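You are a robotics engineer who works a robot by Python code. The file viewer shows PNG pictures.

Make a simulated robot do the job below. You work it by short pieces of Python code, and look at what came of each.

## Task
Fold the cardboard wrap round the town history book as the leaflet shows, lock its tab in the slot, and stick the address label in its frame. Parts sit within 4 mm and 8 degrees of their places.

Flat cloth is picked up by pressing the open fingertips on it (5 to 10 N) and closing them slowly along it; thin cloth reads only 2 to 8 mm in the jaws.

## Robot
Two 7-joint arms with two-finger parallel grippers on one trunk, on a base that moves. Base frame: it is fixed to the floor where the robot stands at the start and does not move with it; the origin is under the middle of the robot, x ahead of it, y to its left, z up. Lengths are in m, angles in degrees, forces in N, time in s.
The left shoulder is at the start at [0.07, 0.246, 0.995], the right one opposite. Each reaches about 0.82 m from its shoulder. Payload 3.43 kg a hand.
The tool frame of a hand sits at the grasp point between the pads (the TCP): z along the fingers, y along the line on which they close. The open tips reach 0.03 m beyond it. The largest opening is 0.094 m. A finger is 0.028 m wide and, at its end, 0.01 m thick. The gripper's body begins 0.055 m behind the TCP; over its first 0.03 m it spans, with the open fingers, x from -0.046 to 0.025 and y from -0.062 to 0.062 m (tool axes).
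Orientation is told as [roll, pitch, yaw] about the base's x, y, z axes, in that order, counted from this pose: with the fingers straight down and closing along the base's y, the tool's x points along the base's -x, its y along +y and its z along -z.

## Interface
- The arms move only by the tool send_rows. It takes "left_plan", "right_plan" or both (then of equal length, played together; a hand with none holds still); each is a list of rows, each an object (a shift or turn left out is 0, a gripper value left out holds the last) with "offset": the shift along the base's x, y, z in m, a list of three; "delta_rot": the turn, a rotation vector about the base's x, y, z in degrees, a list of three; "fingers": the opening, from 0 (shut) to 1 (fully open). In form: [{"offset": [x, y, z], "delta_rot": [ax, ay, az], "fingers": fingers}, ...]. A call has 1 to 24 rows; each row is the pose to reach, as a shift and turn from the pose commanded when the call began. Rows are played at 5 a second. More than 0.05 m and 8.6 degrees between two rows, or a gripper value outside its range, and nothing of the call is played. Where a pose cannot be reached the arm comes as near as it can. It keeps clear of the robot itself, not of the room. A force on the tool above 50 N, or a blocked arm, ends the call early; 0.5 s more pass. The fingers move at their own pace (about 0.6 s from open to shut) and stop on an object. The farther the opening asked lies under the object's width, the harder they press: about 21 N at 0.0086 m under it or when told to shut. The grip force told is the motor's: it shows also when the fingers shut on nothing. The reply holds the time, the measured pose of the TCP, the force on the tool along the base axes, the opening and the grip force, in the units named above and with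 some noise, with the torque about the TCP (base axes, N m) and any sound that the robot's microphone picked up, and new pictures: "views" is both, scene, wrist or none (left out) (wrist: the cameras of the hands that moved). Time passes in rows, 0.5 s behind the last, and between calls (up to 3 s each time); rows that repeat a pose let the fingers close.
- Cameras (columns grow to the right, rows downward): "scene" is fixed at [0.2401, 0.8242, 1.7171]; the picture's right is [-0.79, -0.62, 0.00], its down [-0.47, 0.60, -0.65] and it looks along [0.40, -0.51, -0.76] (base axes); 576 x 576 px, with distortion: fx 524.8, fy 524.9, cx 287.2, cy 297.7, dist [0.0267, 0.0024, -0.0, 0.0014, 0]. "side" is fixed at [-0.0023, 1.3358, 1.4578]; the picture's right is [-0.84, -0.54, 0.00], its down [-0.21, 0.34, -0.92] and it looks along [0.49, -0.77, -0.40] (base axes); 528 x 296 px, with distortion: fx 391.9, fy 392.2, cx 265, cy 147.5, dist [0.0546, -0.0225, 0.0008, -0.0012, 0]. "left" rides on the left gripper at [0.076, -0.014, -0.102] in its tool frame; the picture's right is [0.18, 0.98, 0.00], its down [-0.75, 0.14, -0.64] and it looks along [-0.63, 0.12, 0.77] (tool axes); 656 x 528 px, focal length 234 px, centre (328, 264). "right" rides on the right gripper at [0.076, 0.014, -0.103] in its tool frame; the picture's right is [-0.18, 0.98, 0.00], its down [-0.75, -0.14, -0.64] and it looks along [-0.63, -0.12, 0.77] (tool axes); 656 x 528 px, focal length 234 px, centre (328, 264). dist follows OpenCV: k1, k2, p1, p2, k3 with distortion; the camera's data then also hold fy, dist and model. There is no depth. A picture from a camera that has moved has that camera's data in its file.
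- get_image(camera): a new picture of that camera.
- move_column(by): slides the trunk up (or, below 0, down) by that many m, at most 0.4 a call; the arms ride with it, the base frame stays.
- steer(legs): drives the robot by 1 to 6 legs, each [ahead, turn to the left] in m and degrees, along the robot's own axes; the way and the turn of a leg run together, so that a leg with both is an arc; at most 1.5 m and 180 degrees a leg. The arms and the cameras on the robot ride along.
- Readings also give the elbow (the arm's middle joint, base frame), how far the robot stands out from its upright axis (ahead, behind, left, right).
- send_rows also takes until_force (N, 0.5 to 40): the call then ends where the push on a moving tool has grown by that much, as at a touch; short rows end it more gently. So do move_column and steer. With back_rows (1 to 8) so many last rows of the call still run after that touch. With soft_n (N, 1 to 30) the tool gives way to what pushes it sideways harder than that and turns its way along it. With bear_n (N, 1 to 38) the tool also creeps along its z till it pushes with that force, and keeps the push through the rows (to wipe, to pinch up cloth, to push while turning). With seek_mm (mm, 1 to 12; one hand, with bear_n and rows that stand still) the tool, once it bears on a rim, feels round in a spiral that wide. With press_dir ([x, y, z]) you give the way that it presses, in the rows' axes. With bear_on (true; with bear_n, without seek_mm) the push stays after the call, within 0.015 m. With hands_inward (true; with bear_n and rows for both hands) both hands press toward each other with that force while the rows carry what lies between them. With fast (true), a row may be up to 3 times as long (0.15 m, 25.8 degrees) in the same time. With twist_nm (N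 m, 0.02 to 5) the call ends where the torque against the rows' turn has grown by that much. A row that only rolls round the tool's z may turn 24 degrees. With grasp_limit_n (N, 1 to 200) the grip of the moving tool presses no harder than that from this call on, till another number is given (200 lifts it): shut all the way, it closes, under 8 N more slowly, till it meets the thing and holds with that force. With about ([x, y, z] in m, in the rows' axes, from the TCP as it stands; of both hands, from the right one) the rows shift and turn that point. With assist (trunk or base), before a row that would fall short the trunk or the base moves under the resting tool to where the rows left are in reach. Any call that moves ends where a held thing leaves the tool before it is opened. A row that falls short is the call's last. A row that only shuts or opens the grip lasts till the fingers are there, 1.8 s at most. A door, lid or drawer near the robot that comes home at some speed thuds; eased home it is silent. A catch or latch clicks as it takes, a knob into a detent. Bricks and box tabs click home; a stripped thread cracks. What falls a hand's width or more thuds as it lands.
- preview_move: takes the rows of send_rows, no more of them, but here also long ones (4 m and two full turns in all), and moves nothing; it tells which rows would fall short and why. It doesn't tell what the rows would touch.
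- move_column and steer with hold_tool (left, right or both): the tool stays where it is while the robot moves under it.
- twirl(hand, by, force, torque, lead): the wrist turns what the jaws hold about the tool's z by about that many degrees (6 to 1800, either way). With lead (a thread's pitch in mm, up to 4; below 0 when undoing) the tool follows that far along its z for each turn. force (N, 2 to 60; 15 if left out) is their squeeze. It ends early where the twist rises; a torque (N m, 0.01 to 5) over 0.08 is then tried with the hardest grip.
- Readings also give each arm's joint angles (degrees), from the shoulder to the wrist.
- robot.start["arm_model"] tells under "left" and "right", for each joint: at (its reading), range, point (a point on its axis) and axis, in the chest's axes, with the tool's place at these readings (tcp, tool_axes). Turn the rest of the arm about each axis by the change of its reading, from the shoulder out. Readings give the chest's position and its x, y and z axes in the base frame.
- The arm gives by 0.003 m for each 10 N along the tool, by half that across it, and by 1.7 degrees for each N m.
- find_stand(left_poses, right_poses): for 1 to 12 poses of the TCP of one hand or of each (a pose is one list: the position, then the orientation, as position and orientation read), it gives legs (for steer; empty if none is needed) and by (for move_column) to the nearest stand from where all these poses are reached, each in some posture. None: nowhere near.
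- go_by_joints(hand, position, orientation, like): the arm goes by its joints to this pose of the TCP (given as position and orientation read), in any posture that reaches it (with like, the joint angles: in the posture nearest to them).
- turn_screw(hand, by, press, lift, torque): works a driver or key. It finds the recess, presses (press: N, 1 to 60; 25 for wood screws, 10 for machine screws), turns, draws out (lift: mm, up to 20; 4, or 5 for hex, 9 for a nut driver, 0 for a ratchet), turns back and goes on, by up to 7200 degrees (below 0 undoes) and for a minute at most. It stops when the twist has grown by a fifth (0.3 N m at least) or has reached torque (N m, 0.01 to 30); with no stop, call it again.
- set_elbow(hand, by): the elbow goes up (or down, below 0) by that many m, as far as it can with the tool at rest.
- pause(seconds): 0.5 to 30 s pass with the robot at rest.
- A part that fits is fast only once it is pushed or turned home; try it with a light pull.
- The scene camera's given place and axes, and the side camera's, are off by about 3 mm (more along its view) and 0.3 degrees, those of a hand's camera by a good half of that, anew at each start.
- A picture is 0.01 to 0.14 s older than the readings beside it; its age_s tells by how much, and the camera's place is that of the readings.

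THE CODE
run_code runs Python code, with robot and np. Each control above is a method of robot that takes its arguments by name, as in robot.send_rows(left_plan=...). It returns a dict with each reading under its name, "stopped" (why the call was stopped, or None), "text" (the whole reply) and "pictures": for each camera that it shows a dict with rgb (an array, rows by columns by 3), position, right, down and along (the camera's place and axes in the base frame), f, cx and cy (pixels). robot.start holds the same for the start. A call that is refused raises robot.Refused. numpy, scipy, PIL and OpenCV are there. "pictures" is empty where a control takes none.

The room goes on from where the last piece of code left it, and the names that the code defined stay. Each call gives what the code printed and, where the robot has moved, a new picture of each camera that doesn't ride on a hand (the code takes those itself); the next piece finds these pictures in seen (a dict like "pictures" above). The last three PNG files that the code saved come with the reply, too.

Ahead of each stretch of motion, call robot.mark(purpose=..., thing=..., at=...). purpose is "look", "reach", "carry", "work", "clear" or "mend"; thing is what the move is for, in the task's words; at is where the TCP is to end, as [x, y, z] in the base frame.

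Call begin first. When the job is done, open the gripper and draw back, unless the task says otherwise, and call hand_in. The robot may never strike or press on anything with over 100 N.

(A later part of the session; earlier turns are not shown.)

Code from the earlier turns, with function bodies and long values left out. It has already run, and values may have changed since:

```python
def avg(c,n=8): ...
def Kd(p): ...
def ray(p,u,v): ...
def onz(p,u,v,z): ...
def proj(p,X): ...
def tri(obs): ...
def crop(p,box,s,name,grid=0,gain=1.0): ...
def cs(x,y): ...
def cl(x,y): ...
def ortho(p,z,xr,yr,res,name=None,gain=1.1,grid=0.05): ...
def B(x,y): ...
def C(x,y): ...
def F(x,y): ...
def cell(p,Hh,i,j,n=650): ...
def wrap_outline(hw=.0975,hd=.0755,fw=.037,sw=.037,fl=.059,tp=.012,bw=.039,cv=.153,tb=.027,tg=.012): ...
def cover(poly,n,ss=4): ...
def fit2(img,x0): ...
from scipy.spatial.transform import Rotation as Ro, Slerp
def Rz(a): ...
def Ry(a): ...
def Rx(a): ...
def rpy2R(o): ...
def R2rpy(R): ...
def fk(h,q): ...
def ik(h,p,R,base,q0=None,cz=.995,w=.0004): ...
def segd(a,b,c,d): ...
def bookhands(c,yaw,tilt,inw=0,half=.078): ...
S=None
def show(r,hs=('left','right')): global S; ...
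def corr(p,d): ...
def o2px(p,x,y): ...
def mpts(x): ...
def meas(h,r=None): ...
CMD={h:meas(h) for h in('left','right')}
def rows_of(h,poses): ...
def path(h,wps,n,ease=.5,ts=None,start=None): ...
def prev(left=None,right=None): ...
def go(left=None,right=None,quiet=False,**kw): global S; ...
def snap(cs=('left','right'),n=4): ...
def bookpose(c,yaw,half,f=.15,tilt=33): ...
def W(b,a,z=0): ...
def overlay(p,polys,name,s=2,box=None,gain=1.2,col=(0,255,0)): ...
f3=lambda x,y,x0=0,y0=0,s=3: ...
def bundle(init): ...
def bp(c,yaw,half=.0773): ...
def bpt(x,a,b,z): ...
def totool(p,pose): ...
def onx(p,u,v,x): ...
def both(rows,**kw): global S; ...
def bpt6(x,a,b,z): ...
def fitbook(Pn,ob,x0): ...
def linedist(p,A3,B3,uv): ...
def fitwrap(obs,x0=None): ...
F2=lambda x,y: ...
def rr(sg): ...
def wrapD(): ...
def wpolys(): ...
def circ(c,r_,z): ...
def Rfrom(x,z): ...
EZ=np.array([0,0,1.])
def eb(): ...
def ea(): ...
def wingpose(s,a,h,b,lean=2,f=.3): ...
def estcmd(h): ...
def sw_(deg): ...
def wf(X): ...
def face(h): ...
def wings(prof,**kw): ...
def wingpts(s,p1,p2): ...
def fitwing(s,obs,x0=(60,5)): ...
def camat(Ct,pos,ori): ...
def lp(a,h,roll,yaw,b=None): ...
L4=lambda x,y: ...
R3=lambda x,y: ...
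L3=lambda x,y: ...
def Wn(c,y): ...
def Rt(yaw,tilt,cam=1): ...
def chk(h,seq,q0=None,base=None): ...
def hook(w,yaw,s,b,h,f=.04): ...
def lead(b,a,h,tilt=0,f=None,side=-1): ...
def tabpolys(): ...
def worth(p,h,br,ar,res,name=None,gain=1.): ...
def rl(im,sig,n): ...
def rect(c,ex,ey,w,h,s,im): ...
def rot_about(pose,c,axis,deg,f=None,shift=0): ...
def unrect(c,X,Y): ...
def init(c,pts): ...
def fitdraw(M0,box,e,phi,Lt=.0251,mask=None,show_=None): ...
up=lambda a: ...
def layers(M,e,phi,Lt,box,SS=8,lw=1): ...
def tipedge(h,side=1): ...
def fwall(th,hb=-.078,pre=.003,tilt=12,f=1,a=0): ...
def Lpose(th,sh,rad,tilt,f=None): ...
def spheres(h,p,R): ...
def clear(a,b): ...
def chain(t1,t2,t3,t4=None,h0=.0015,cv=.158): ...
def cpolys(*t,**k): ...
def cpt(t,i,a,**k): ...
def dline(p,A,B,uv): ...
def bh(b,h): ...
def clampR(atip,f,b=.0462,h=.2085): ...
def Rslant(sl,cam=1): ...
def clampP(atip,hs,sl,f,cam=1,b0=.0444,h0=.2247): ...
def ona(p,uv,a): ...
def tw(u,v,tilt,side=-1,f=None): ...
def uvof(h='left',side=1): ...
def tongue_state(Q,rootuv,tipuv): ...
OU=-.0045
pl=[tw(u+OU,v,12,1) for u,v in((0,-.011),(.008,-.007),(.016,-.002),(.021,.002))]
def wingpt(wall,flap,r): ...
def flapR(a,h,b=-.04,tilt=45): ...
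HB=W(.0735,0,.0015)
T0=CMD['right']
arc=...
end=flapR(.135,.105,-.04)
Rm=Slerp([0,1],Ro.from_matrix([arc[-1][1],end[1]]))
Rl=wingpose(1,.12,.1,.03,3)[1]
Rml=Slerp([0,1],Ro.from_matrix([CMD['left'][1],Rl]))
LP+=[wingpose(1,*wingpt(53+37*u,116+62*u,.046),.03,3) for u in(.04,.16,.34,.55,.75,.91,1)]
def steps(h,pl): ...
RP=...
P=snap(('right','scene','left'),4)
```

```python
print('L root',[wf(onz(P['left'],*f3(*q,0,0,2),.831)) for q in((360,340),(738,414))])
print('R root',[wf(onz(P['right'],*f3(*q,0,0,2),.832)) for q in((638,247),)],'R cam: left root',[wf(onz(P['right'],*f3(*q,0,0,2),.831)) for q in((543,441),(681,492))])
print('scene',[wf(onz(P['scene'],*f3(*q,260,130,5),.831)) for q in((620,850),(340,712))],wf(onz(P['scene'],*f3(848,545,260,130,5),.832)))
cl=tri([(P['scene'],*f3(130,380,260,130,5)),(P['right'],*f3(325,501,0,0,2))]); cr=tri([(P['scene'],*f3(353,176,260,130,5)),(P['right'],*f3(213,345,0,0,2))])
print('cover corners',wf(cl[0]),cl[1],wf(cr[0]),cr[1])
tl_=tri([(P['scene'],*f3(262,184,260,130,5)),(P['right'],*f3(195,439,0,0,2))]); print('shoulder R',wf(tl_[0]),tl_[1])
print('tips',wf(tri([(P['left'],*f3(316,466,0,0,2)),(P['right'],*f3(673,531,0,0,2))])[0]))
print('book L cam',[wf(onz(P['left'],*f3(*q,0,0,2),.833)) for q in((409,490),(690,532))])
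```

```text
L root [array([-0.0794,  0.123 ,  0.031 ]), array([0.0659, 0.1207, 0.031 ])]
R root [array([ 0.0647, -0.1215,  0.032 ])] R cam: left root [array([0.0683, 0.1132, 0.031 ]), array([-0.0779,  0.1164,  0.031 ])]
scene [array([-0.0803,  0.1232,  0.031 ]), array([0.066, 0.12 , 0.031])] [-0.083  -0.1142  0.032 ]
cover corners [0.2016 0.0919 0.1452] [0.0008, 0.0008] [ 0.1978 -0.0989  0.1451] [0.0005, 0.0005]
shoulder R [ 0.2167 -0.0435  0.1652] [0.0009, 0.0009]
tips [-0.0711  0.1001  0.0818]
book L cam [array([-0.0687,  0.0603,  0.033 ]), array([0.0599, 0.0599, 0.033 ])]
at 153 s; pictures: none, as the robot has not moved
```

```python
WC=W(-.007,.0005,0); WY=3.25
LP=[wingpose(1,.104,.0742,.035,3),wingpose(1,.101,.074,.031,3)]+[wingpose(1,*wingpt(53+37*u,116+62*u,.046),.028,3) for u in(.06,.16,.29,.44,.6,.75,.88,.97,1)]
end=flapR(.104,.078,-.04)
Rm=Slerp([0,1],Ro.from_matrix([CMD['right'][1],end[1]]))
print(np.degrees(Ro.from_matrix(end[1]@CMD['right'][1].T).magnitude()))
RP=path('right',[(W(.0,-.165,.17),Rm(.45).as_matrix(),1),flapR(.125,.104,-.04),end],15,ease=.15,ts=[.36,.8,1])
RP+=[flapR(*wingpt(56+34*u,117+61*u,.0495)) for u in(.03,.13,.27,.42,.58,.73,.86,.96,1)]
LP+=[LP[-1]]*(24-len(LP))
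print(steps('left',LP),steps('right',RP)); prev(left=LP,right=RP)
print([round(float(clear(a,b)),3) for a,b in zip(LP,RP)])
for p,R,f in RP[6:17]: print([wf(p+R@[-.014,y,.03]).round(3) for y in(-.05,.05)])
```

```text
84.22926960138633
(np.float64(0.01), np.float64(1.1)) (np.float64(0.021), np.float64(7.5))
preview: every row is in reach
[0.207, 0.203, 0.19, 0.173, 0.156, 0.139, 0.122, 0.105, 0.094, 0.088, 0.085, 0.08, 0.073, 0.067, 0.062, 0.056, 0.052, 0.047, 0.043, 0.039, 0.037, 0.037, 0.037, 0.037]
[array([-0.001, -0.096,  0.145]), array([-0.034, -0.187,  0.119])]
[array([-0.013, -0.082,  0.137]), array([-0.039, -0.176,  0.115])]
[array([-0.024, -0.065,  0.129]), array([-0.042, -0.162,  0.112])]
[array([-0.033, -0.049,  0.12 ]), array([-0.044, -0.148,  0.109])]
[array([-0.038, -0.035,  0.111]), array([-0.043, -0.135,  0.106])]
[array([-0.04 , -0.026,  0.102]), array([-0.04 , -0.126,  0.102])]
[array([-0.04 , -0.018,  0.095]), array([-0.04 , -0.118,  0.095])]
[array([-0.04 , -0.012,  0.086]), array([-0.04 , -0.112,  0.086])]
[array([-0.04 , -0.007,  0.078]), array([-0.04 , -0.107,  0.078])]
[array([-0.04 ,  0.003,  0.077]), array([-0.04 , -0.097,  0.077])]
[array([-0.04 ,  0.009,  0.075]), array([-0.04 , -0.091,  0.075])]
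at 153 s; pictures: scene, side
```

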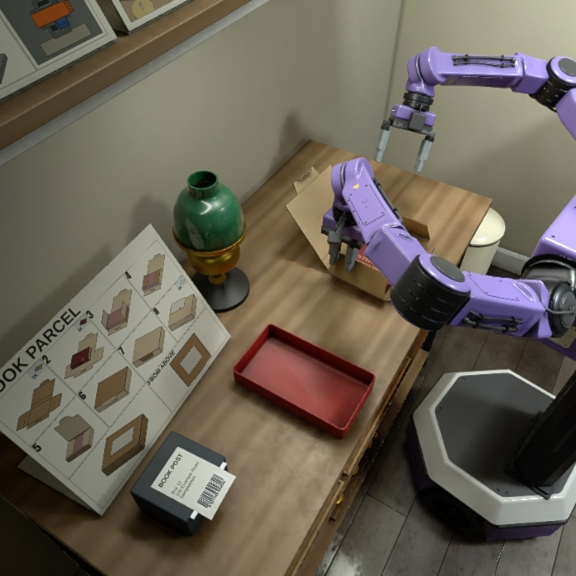

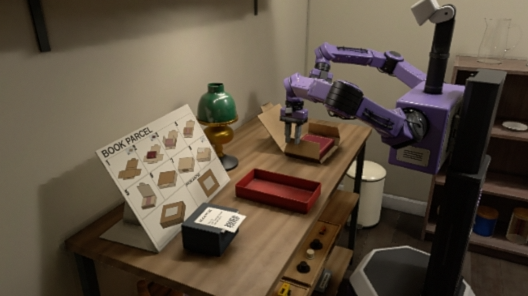

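```python
robot.mark(purpose='work',thing='side flaps of the wrap',at=[float(v) for v in RP[-1][0]])
r=go(left=LP,right=RP)
print(face('left'),face('right'))
P=snap(('right','scene','left'),4)
overlay(P['left'],wpolys()[:1],'c.png',s=2,box=(0,60,656,400))
overlay(P['right'],wpolys()[:1],'b.png',s=2,box=(0,0,656,400))
overlay(P['scene'],wpolys()[:1],'a.png',s=5,box=(260,130,480,340))
```

```text
t 158.3 stopped: None base [0.1752, -0.1655, -2.5] chest z 0.9937
left [0.6439, 0.0498, 0.8729] [-0.1, 3.2, -86.7] F [0.0, 1.2, 0.3] M [-0.02, -0.01, -0.04] gap 0.0279 0.1 q [140.8, 46.3, 42.3, 112.9, -36.7, -90.3, -9.2]
right [0.5691, -0.0208, 0.8731] [0.1, 45.2, -176.7] F [0.1, -1.0, 0.0] M [-0.11, -0.03, -0.02] gap 0.0938 0.1 q [124.3, -12.0, 75.3, 104.4, -77.9, -92.5, -37.2]
  > left joints allow a turn about the tool's z of: [210.0, -250.0]
  > right joints allow a turn about the tool's z of: [130.0, -130.0]
[0.0295 0.0518 0.0422] [-0.0377 -0.0022  0.042 ]
at 158 s; pictures: scene, side, c.png, b.png, a.png
```

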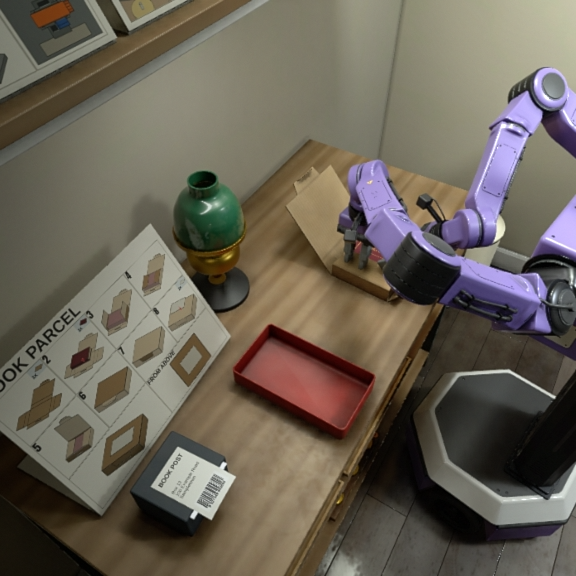

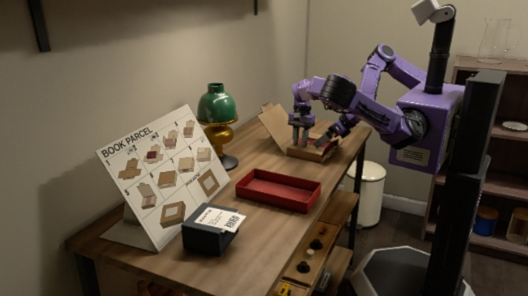

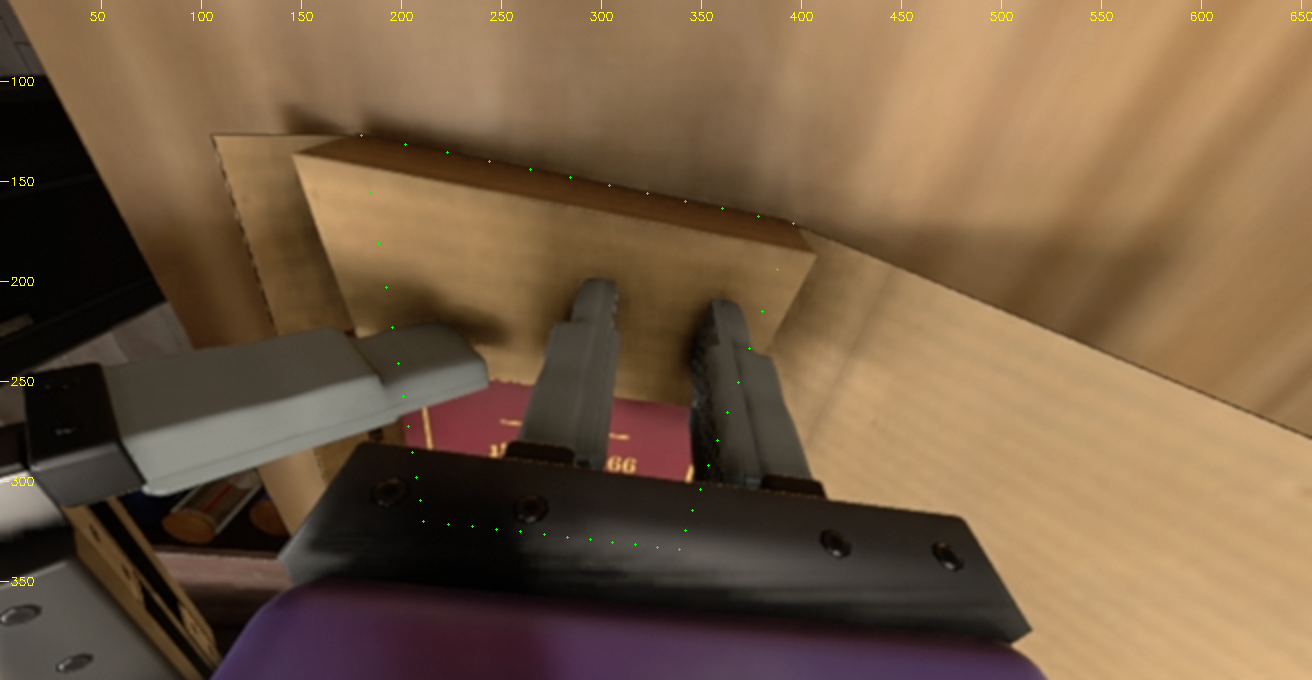

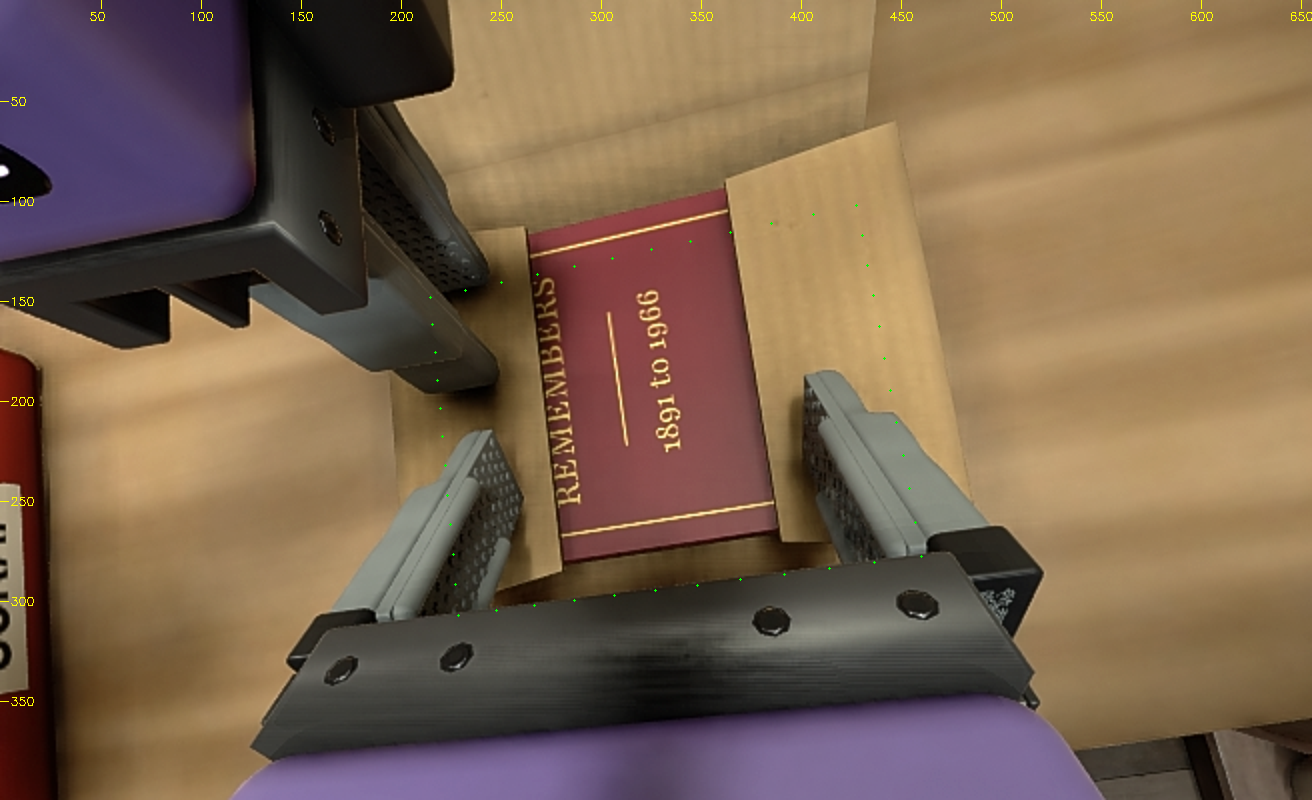

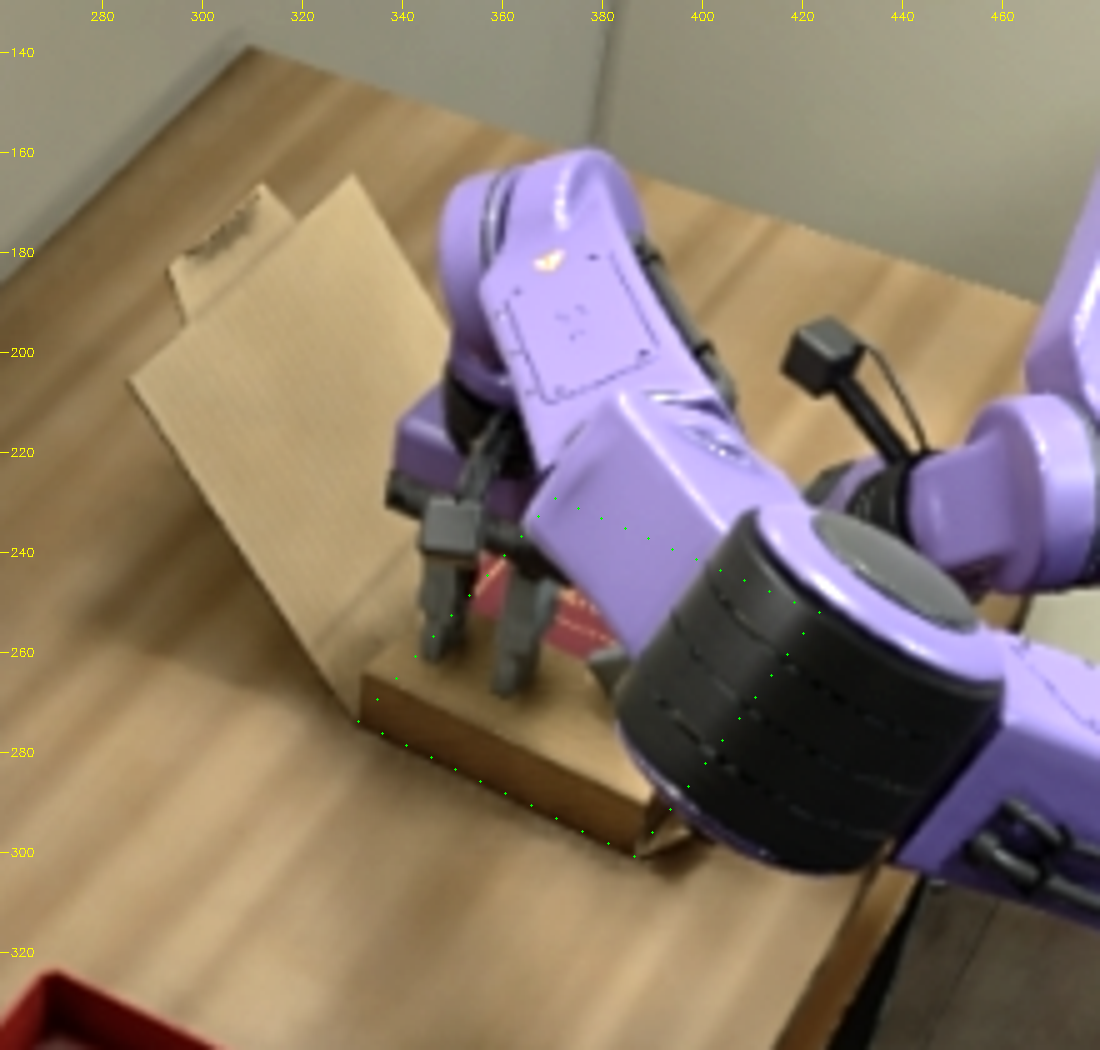

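```python
def boxes(h,gap):
    y=-.014 if h=='left' else .014; g=gap/2
    B=[]
    for s in(-1,1):
        B.append(((-.014,min(s*g,s*(g+.01)),0),(.014,max(s*g,s*(g+.01)),.03)))
        B.append(((-.014,min(s*g,s*(g+.018)),-.055),(.014,max(s*g,s*(g+.018)),0)))
    B+=[((-.025,-.064,-.085),(.025,.064,-.055)),((-.05,-.03,-.125),(-.02,.03,-.062)),((-.03,-.055,-.135),(.03,.055,-.085)),((-.04,-.04,-.235),(.04,.04,-.135)),((.06,y-.018,-.132),(.098,y+.018,-.095))]
    return [(np.array(a),np.array(b)) for a,b in B]
def bdist(h,pose,gap,pts):
    q=(np.asarray(pts)-pose[0])@pose[1]; d=[]
    for a,b in boxes(h,gap):
        e=np.abs(q-(a+b)/2)-(b-a)/2; d.append(np.linalg.norm(np.maximum(e,0),axis=1)+np.minimum(e.max(1),0))
    return float(np.min(d))
def hpts(h,pose,gap,n=4):
    o=[]
    for a,b in boxes(h,gap):
        G_=np.stack(np.meshgrid(*[np.linspace(a[i],b[i],n) for i in range(3)]),-1).reshape(-1,3); o.append(G_)
    return pose[0]+np.vstack(o)@pose[1].T
def hh(l,gl,r,gr): return min(bdist('left',l,gl,hpts('right',r,gr)),bdist('right',r,gr,hpts('left',l,gl)))
def covpts(t1,t2,t3=None,be=80):
    t3=t2 if t3 is None else t3; q=chain(t1,t2,t3,t3+be); o=[]
    for i,(w0,w1) in zip((1,2,3),((.0965,.0965),(.048,.04),(.027,.0246))):
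        for u in np.linspace(0,1,16 if i==1 else 4):
            c=q[i]*(1-u)+q[i+1]*u
            o+=[W(c[0],a,c[1]) for a in np.linspace(-1,1,21)*(w0*(1-u)+w1*u)]
    return np.array(o)
def Rlean(lam,az=0):
    """left hand, camera outward; top leans by lam toward azimuth az (0 = +a, >0 toward the robot)"""
    d=ea()*np.cos(np.radians(az))-eb()*np.sin(np.radians(az)); t=np.radians(lam)
    return Rfrom(d,-EZ*np.cos(t)-d*np.sin(t))
TIP=np.array([[x,y,z] for x in(-.014,.014) for y,z in((-.0065,.03),(-.0105,.026),(.0065,.03),(.0105,.026))])
def pushL(t2,a=.074):
    t1=np.interp(t2,[49,102,125,180],[46,88,90,90]); q=chain(t1,t2,t2)
    d=np.array([np.cos(np.radians(t2)),np.sin(np.radians(t2))]); nn=np.array([d[1],-d[0]])
    lam=np.interp(t2,[85,115,165,180],[0,12,37,40]); az=np.interp(t2,[115,180],[0,20]); R=Rlean(lam,az)
    if t2<=90:
        s=np.interp(t2,[49,90],[.023,.016]); E=q[2]+.0015*nn
        return (W(E[0]+.0105,a,E[1]-s+.03),R,0)
    c=q[2]-np.interp(t2,[90,180],[.016,.022])*d+.0015*nn
    n3=bh(*nn); k=(TIP@R.T)@n3; w_=np.exp(-(k-k.min())/.0015); tp=(w_@TIP)/w_.sum()
    p=W(c[0],a,c[1])-R@tp; p=p+n3*(-(p+TIP@R.T-W(c[0],a,c[1]))@n3).max()
    return (p,R,0)
st=pushL(49)
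LA=path('left',[(W(.04,.085,.11),Rlean(0),.1),(W(.13,.112,.185),Rlean(0),0),(st[0]+bh(.004,.034)+ea()*.016,Rlean(0),0),(st[0]+bh(.005,0),Rlean(0),0)],14,ease=.3,ts=[.2,.5,.8,1])
print([round(bdist('left',p,0,covpts(46,49)),3) for p in LA])
T2=[50,53,58,65,73,82,91,100,109,118]
LB=[pushL(t) for t in T2]
print(steps('left',LA+LB)); prev(left=LA+LB)
print([round(hh(l,0,CMD['right'],.094),3) for l in LA[:3]+LB[5:]])
print('lamp',[round(float(np.hypot(*(hpts('left',l,0)[:,:2]-[.862,.289]).T).min()),3) for l in LA[4:]])
chk('left',[(i,*(LA+LB)[i][:2]) for i in(9,11,13,17,23)]+[(t,*pushL(t)[:2]) for t in(140,160,180)]);
```

```text
[0.066, 0.067, 0.07, 0.074, 0.073, 0.066, 0.053, 0.032, 0.01, 0.01, 0.011, 0.007, 0.007, 0.006]
(np.float64(0.038), np.float64(4.0))
preview: every row is in reach
[0.037, 0.044, 0.053, 0.128, 0.107, 0.091, 0.077, 0.064]
lamp [0.205, 0.176, 0.15, 0.129, 0.112, 0.107, 0.109, 0.114, 0.119, 0.123]
left 9 err 0.0000 q [ 122.   23.   53.   44.  -14. -119.  -31.] elbow [0.5  0.16 1.13] wrist [0.83 0.09 1.18]
left 11 err 0.0000 q [ 120.   20.   54.   40.  -14. -119.  -31.] elbow [0.51 0.14 1.12] wrist [0.84 0.08 1.17]
left 13 err 0.0000 q [ 119.   21.   53.   45.  -17. -114.  -32.] elbow [0.51 0.15 1.11] wrist [0.84 0.07 1.15]
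left 17 err 0.0000 q [ 129.   30.   52.   63.  -16. -113.  -24.] elbow [0.48 0.19 1.15] wrist [0.79 0.07 1.18]
left 23 err 0.0000 q [ 147.   59.   53.  107.  -18. -105.   -9.] elbow [0.37 0.31 1.13] wrist [0.63 0.1  1.18]
left 140 err 0.0000 q [149.  76.  53. 122. -26. -96.  -4.] elbow [0.33 0.35 1.06] wrist [0.58 0.13 1.14]
left 160 err 0.0000 q [147.  95.  51. 134. -37. -90.  -2.] elbow [0.28 0.37 0.98] wrist [0.53 0.16 1.08]
left 180 err 0.0000 q [142. 109.  48. 142. -51. -85.  -2.] elbow [0.24 0.36 0.92] wrist [0.5  0.17 1.02]
at 158 s; pictures: scene, side
```

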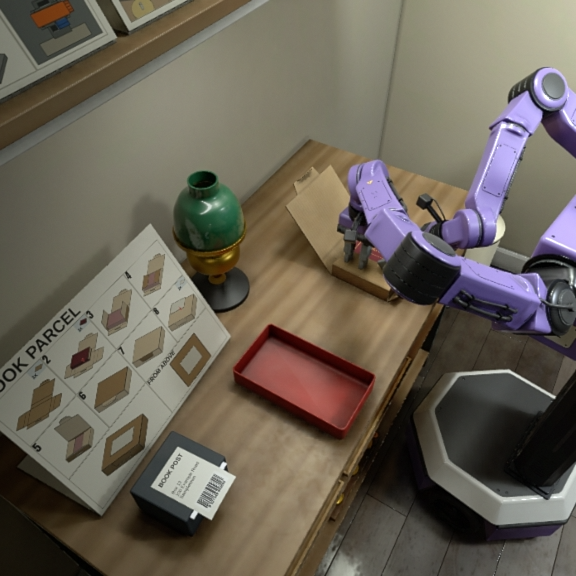

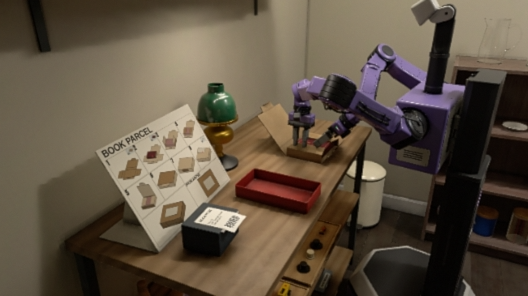

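```python
LA=path('left',[(W(.04,.085,.115),Rlean(0),.1),(W(.13,.108,.192),Rlean(0),0),(st[0]+bh(.006,.04)+ea()*.014,Rlean(0),0),(st[0]+bh(.006,0),Rlean(0),0)],14,ease=.3,ts=[.2,.5,.8,1])
print([round(bdist('left',p,0,covpts(46,49)),3) for p in LA],steps('left',LA))
robot.mark(purpose='reach',thing='cover of the wrap',at=[float(v) for v in LA[-1][0]])
r=go(left=LA)
print(wf(meas('left')[0]),wf(CMD['left'][0]))
P=snap(('right','scene','left'),4)
overlay(P['left'],cpolys(46,49,49,129),'c.png',s=2,box=(0,60,656,400))
crop(P['right'],(150,0,550,320),3,'b.png',20,1.1)
overlay(P['scene'],cpolys(46,49,49,129),'a.png',s=5,box=(230,130,450,340))
```

```text
[0.067, 0.069, 0.074, 0.078, 0.078, 0.071, 0.057, 0.036, 0.015, 0.016, 0.017, 0.01, 0.008, 0.006] (np.float64(0.038), np.float64(1.0))
t 161.7 stopped: None base [0.1752, -0.1655, -2.5] chest z 0.9952
left [0.8396, 0.0727, 0.9567] [0.1, 0.7, -86.6] F [-0.2, 1.0, 0.0] M [-0.01, 0.01, 0.02] gap 0.0 16.8 q [119.9, 18.7, 47.5, 42.9, -12.4, -111.9, -33.9]
  > left joints allow a turn about the tool's z of: [150.0, -230.0]
[0.2262 0.0759 0.1567] [0.2239 0.074  0.1569]
at 162 s; pictures: scene, side, c.png, b.png, a.png
```

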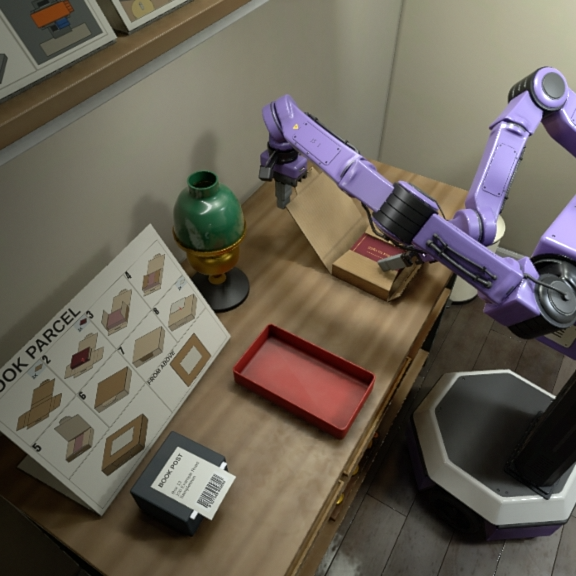

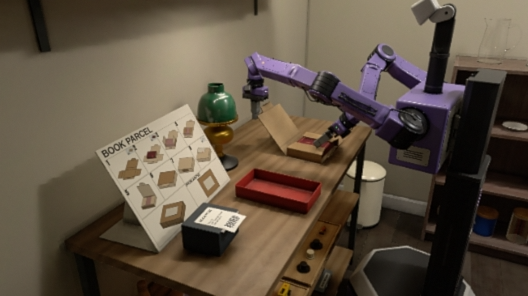

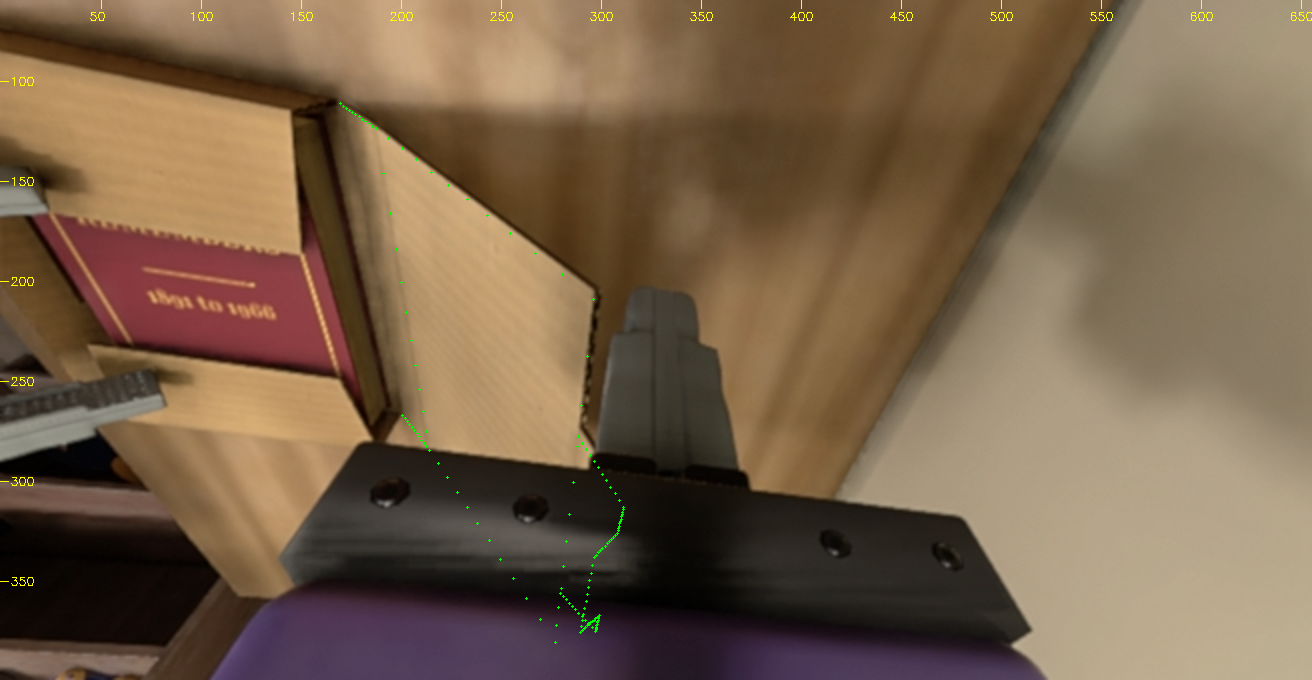

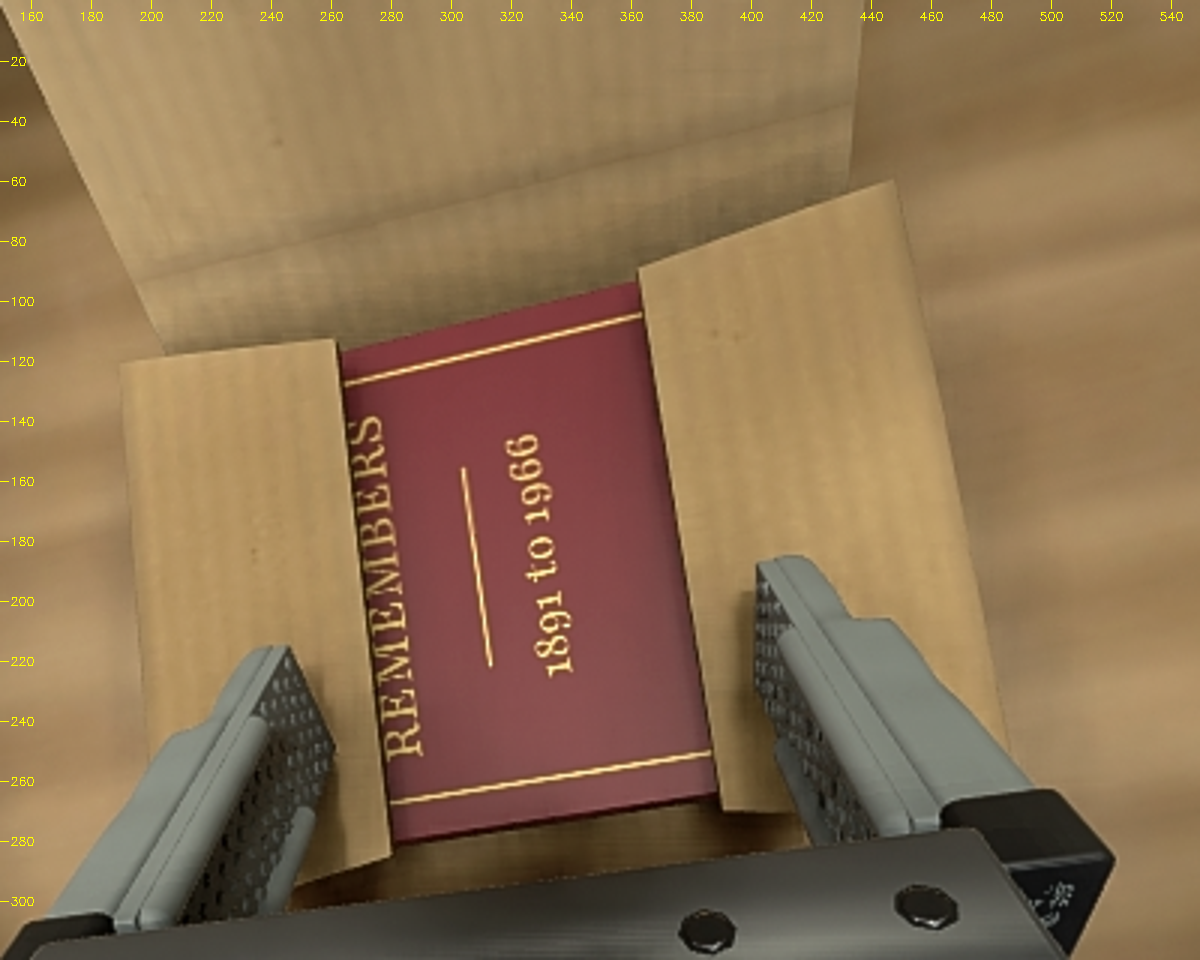

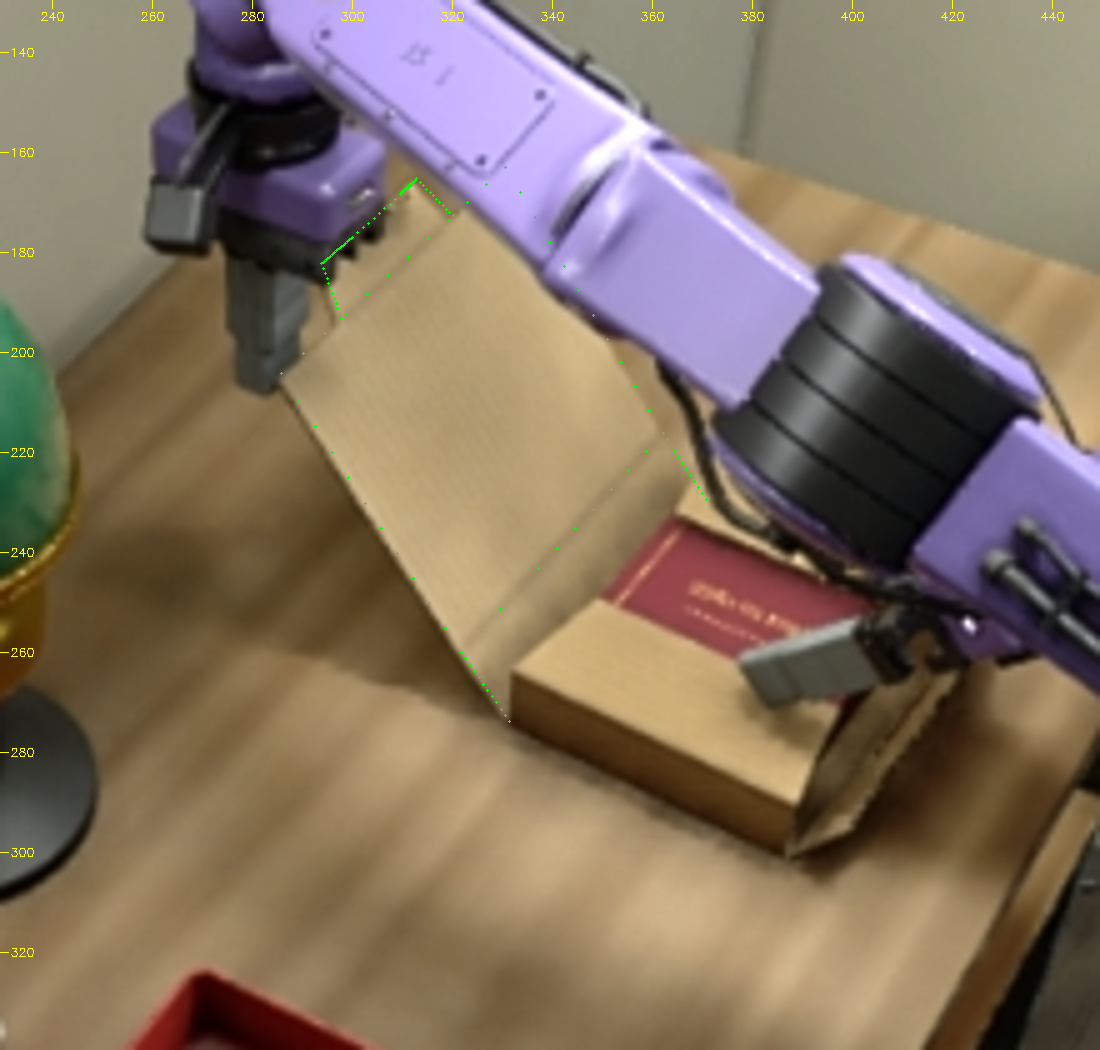

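```python
LB=[pushL(t) for t in(49,52,57,64,72,81,90,99,108,116,123,128)]
robot.mark(purpose='work',thing='cover of the wrap',at=[float(v) for v in pushL(180)[0]])
r=go(left=LB)
print(wf(meas('left')[0]),wf(CMD['left'][0]),S['right_ft_force'],face('right'))
P=snap(('right','scene','left','side'),4)
overlay(P['left'],cpolys(90,128,128,208),'c.png',s=2,box=(0,0,656,400))
overlay(P['right'],cpolys(90,128,128,208),'b.png',s=2,box=(0,0,656,400))
overlay(P['scene'],cpolys(90,128,128,208),'a.png',s=5,box=(260,130,480,340))
```

```text
t 164.6 stopped: None base [0.1752, -0.1655, -2.5] chest z 0.9954
left [0.6147, 0.0552, 0.983] [0.0, -17.8, -82.5] F [1.8, 1.4, 0.5] M [0.04, -0.07, -0.04] gap 0.0 17.0 q [154.2, 63.0, 46.2, 114.5, -20.2, -96.8, -9.2]
  > left joints allow a turn about the tool's z of: [180.0, -190.0]
[0.0007 0.0712 0.183 ] [-0.0015  0.0703  0.1848] [-0.9, -0.2, 1.8] [-0.0379 -0.0019  0.0421]
at 165 s; pictures: scene, side, c.png, b.png, a.png
```

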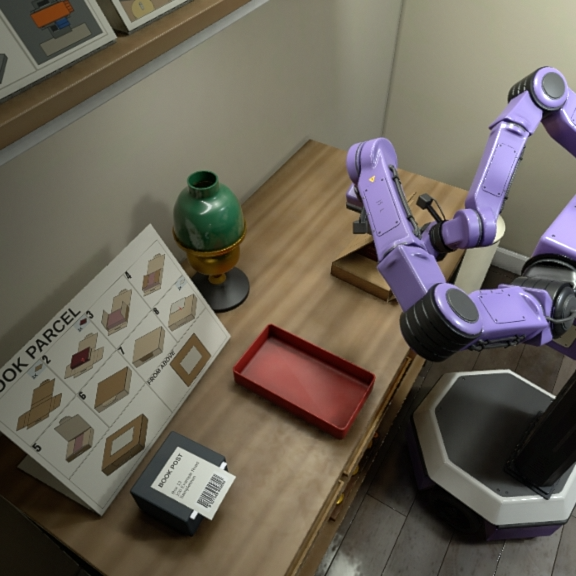

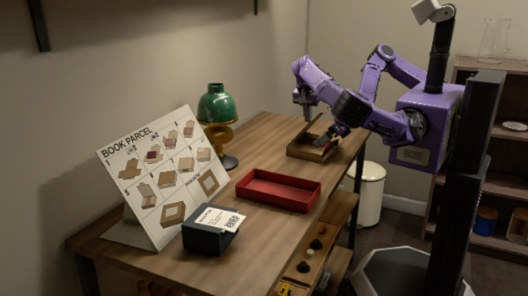

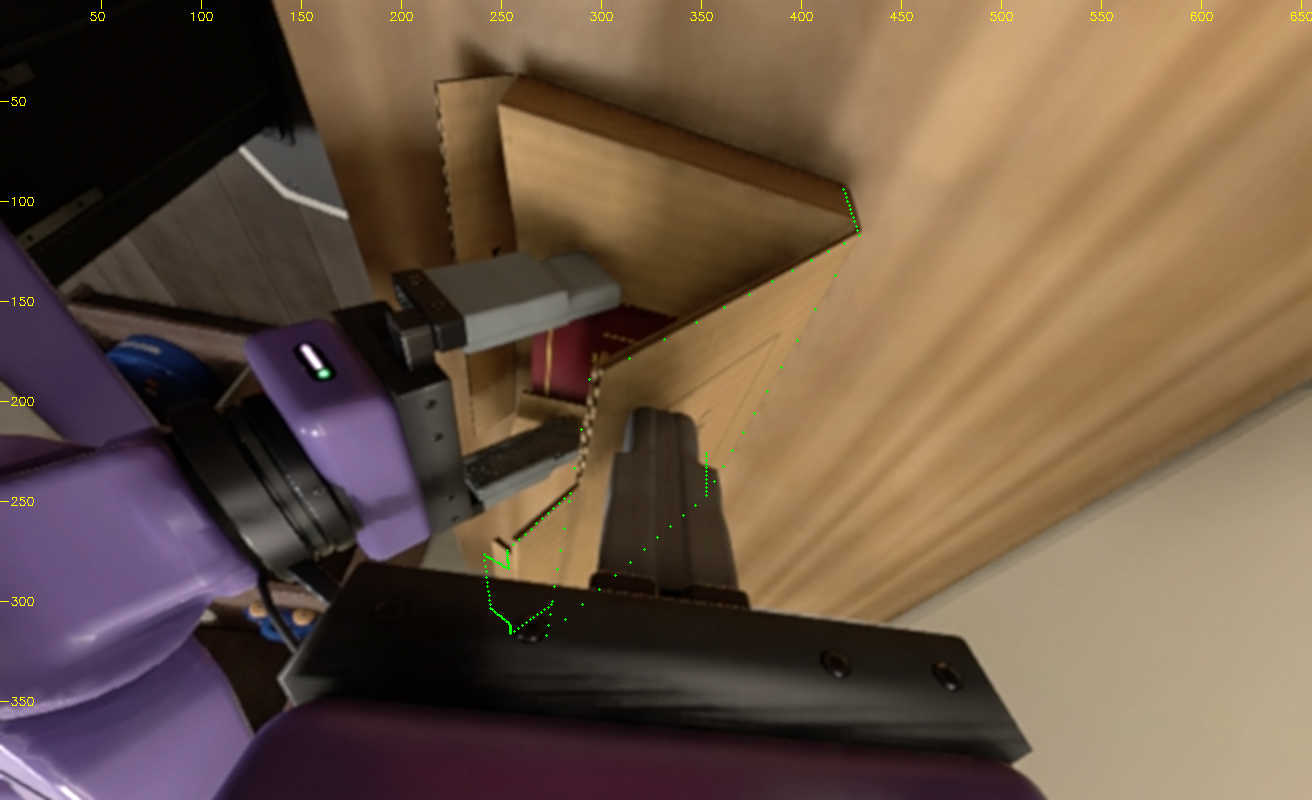

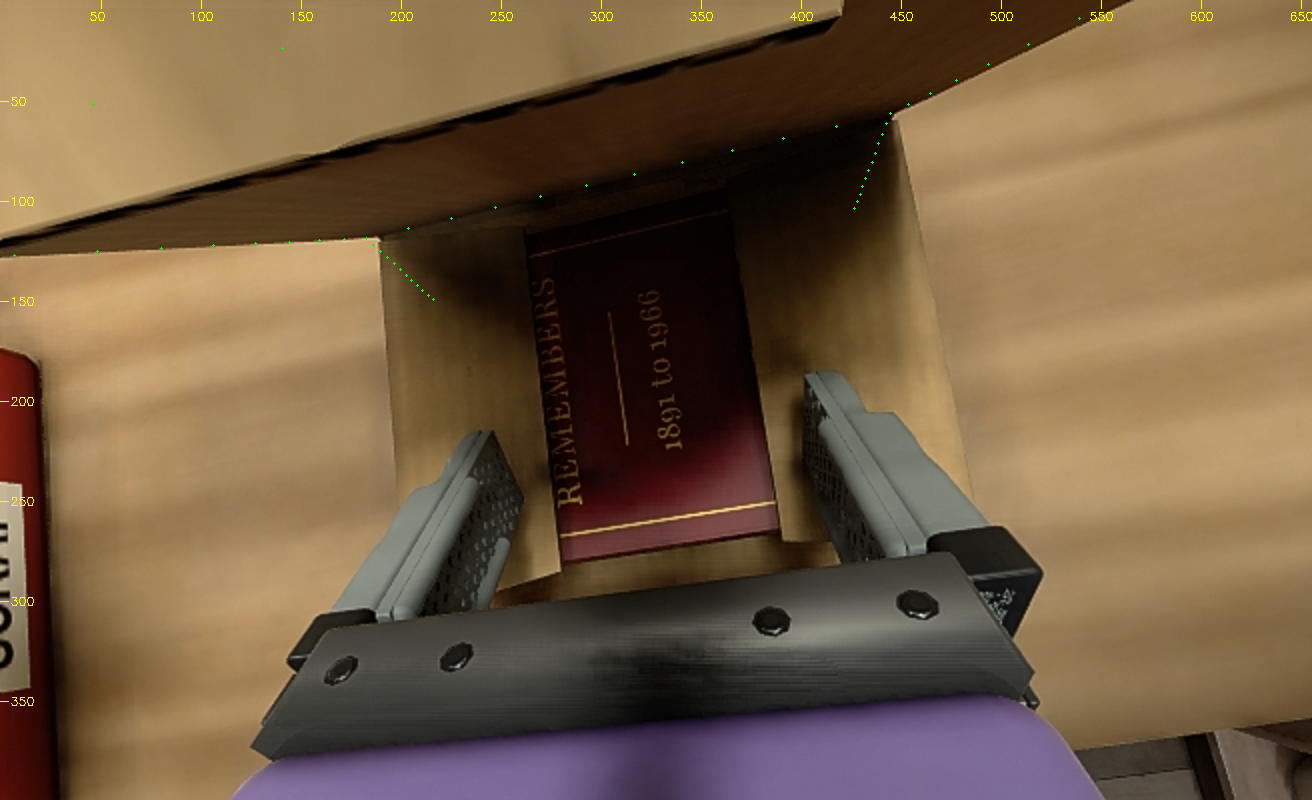

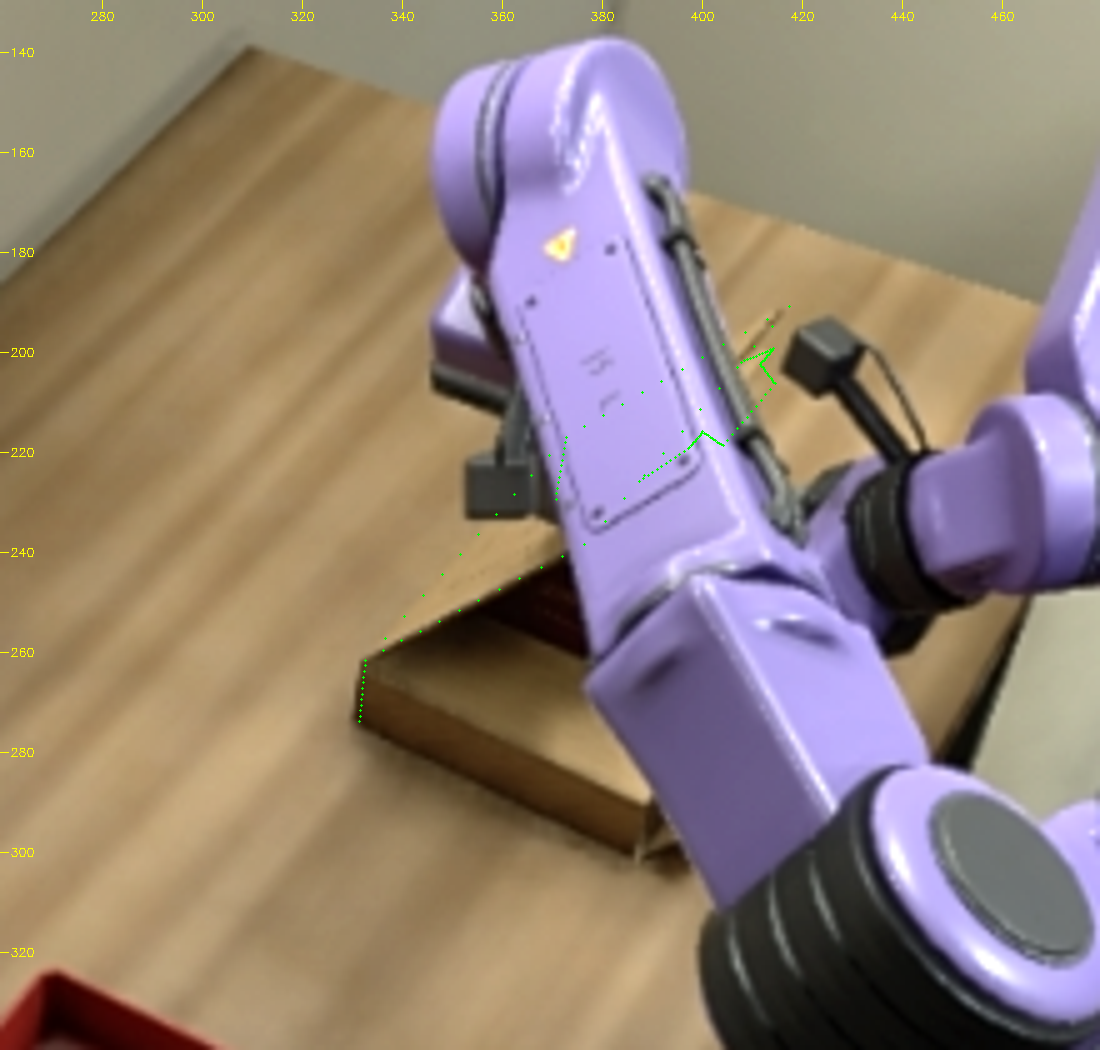

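```python
def pushL(t2,a=.074,dz=0):
    t1=90; q=chain(t1,t2,t2)
    d=np.array([np.cos(np.radians(t2)),np.sin(np.radians(t2))]); nn=np.array([d[1],-d[0]])
    lam=np.interp(t2,[85,115,128,165,180],[0,12,18.5,41,44]); az=np.interp(t2,[115,128,180],[0,4,12]); R=Rlean(lam,az)
    c=q[2]-np.interp(t2,[90,128,180],[.016,.0185,.024])*d+.0015*nn
    n3=bh(*nn); k=(TIP@R.T)@n3; w_=np.exp(-(k-k.min())/.0015); tp=(w_@TIP)/w_.sum()
    p=W(c[0],a,c[1])-R@tp; p=p+n3*(-(p+TIP@R.T-W(c[0],a,c[1]))@n3).max()
    return (p+EZ*dz,R,0)
def twoR(pr_,pl_,tilt,f=.85):
    """right hand from the far-bottom edges (b,h) of its right finger (at a=AR) and its left finger"""
    sp=f*.094+.008; db,dh=pl_[0]-pr_[0],pl_[1]-pr_[1]; da=np.sqrt(sp**2-db**2-dh**2)
    y=-(ea()*da+bh(db,dh))/sp; t=np.radians(tilt); z=-EZ*np.cos(t)+eb()*np.sin(t); z-=y*(z@y); z/=np.linalg.norm(z)
    R=np.array([np.cross(y,z),y,z]).T
    return (W(pr_[0],AR,pr_[1])-R@[.014,sp/2,.03],R,f)
AR=-.072
T2=[130,134,139,144,149,152.5,155,157.5,160.5,164,168,172,175.5,178,179]
LP=[pushL(t) for t in T2]
rdy=twoR((-.118,.034),(-.124,.054),26)
RP=[lead(b,0,h,45,1) for b,h in((-.043,.042),(-.049,.042),(-.055,.042),(-.058,.042),(-.06,.042),(-.066,.0425),(-.08,.045))]
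RP+=path('right',[lead(-.112,-.004,.047,39,.85),lead(-.14,-.015,.044,31,.85),rdy],8,ease=.2,ts=[.26,.62,1],start=RP[-1][:2])
print(steps('left',LP),steps('right',RP)); prev(left=LP,right=RP)
print('R-cover',[round(bdist('right',p,.094,covpts(90,t)),3) for p,t in zip(RP,T2)])
print('R-cover, R one row late',[round(bdist('right',p,.094,covpts(90,t)),3) for p,t in zip([CMD['right']]+RP,T2)])
print('L-R',[round(hh(l,0,r_,.094),3) for l,r_ in zip(LP,RP)])
fw=np.array([W(-.0755-r_*np.cos(1.01),a,.0015+r_*np.sin(1.01)) for r_ in(.02,.03,.04) for a in np.linspace(-.096,.096,41)])
print('R-wall',[round(bdist('right',p,p[2]*.094,fw),3) for p in RP])
chk('left',[(180,*LP[-1][:2])]); chk('right',[(i,*RP[i][:2]) for i in(6,9,11,14)]);
```

```text
(np.float64(0.012), np.float64(3.1)) (np.float64(0.014), np.float64(5.0))
preview: every row is in reach
R-cover [0.021, 0.025, 0.03, 0.016, 0.002, 0.009, 0.018, 0.018, 0.017, 0.016, 0.014, 0.009, 0.01, 0.014, 0.017]
R-cover, R one row late [0.019, 0.021, 0.026, 0.014, 0.0, 0.004, 0.011, 0.012, 0.01, 0.008, 0.006, 0.007, 0.007, 0.013, 0.016]
L-R [0.058, 0.06, 0.054, 0.045, 0.035, 0.031, 0.034, 0.04, 0.044, 0.049, 0.052, 0.053, 0.06, 0.062, 0.065]
R-wall [0.043, 0.038, 0.034, 0.032, 0.031, 0.027, 0.019, 0.011, 0.017, 0.024, 0.029, 0.029, 0.025, 0.021, 0.021]
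left 180 err 0.0000 q [144. 109.  46. 137. -43. -85. -14.] elbow [0.24 0.36 0.92] wrist [0.52 0.19 1.02]
right 6 err 0.0000 q [128. -15.  78. 108. -74. -95. -32.] elbow [ 0.46 -0.32  1.16] wrist [ 0.39 -0.03  1.01]
right 9 err 0.0000 q [127. -12.  82. 111. -65. -95. -33.] elbow [ 0.46 -0.33  1.16] wrist [ 0.38 -0.04  1.03]
right 11 err 0.0000 q [126.  -9.  84. 113. -62. -94. -35.] elbow [ 0.47 -0.35  1.16] wrist [ 0.38 -0.05  1.04]
right 14 err 0.0000 q [117.   4.  84. 124. -77. -83. -36.] elbow [ 0.5  -0.41  1.12] wrist [ 0.39 -0.11  1.03]
at 165 s; pictures: scene, side
```

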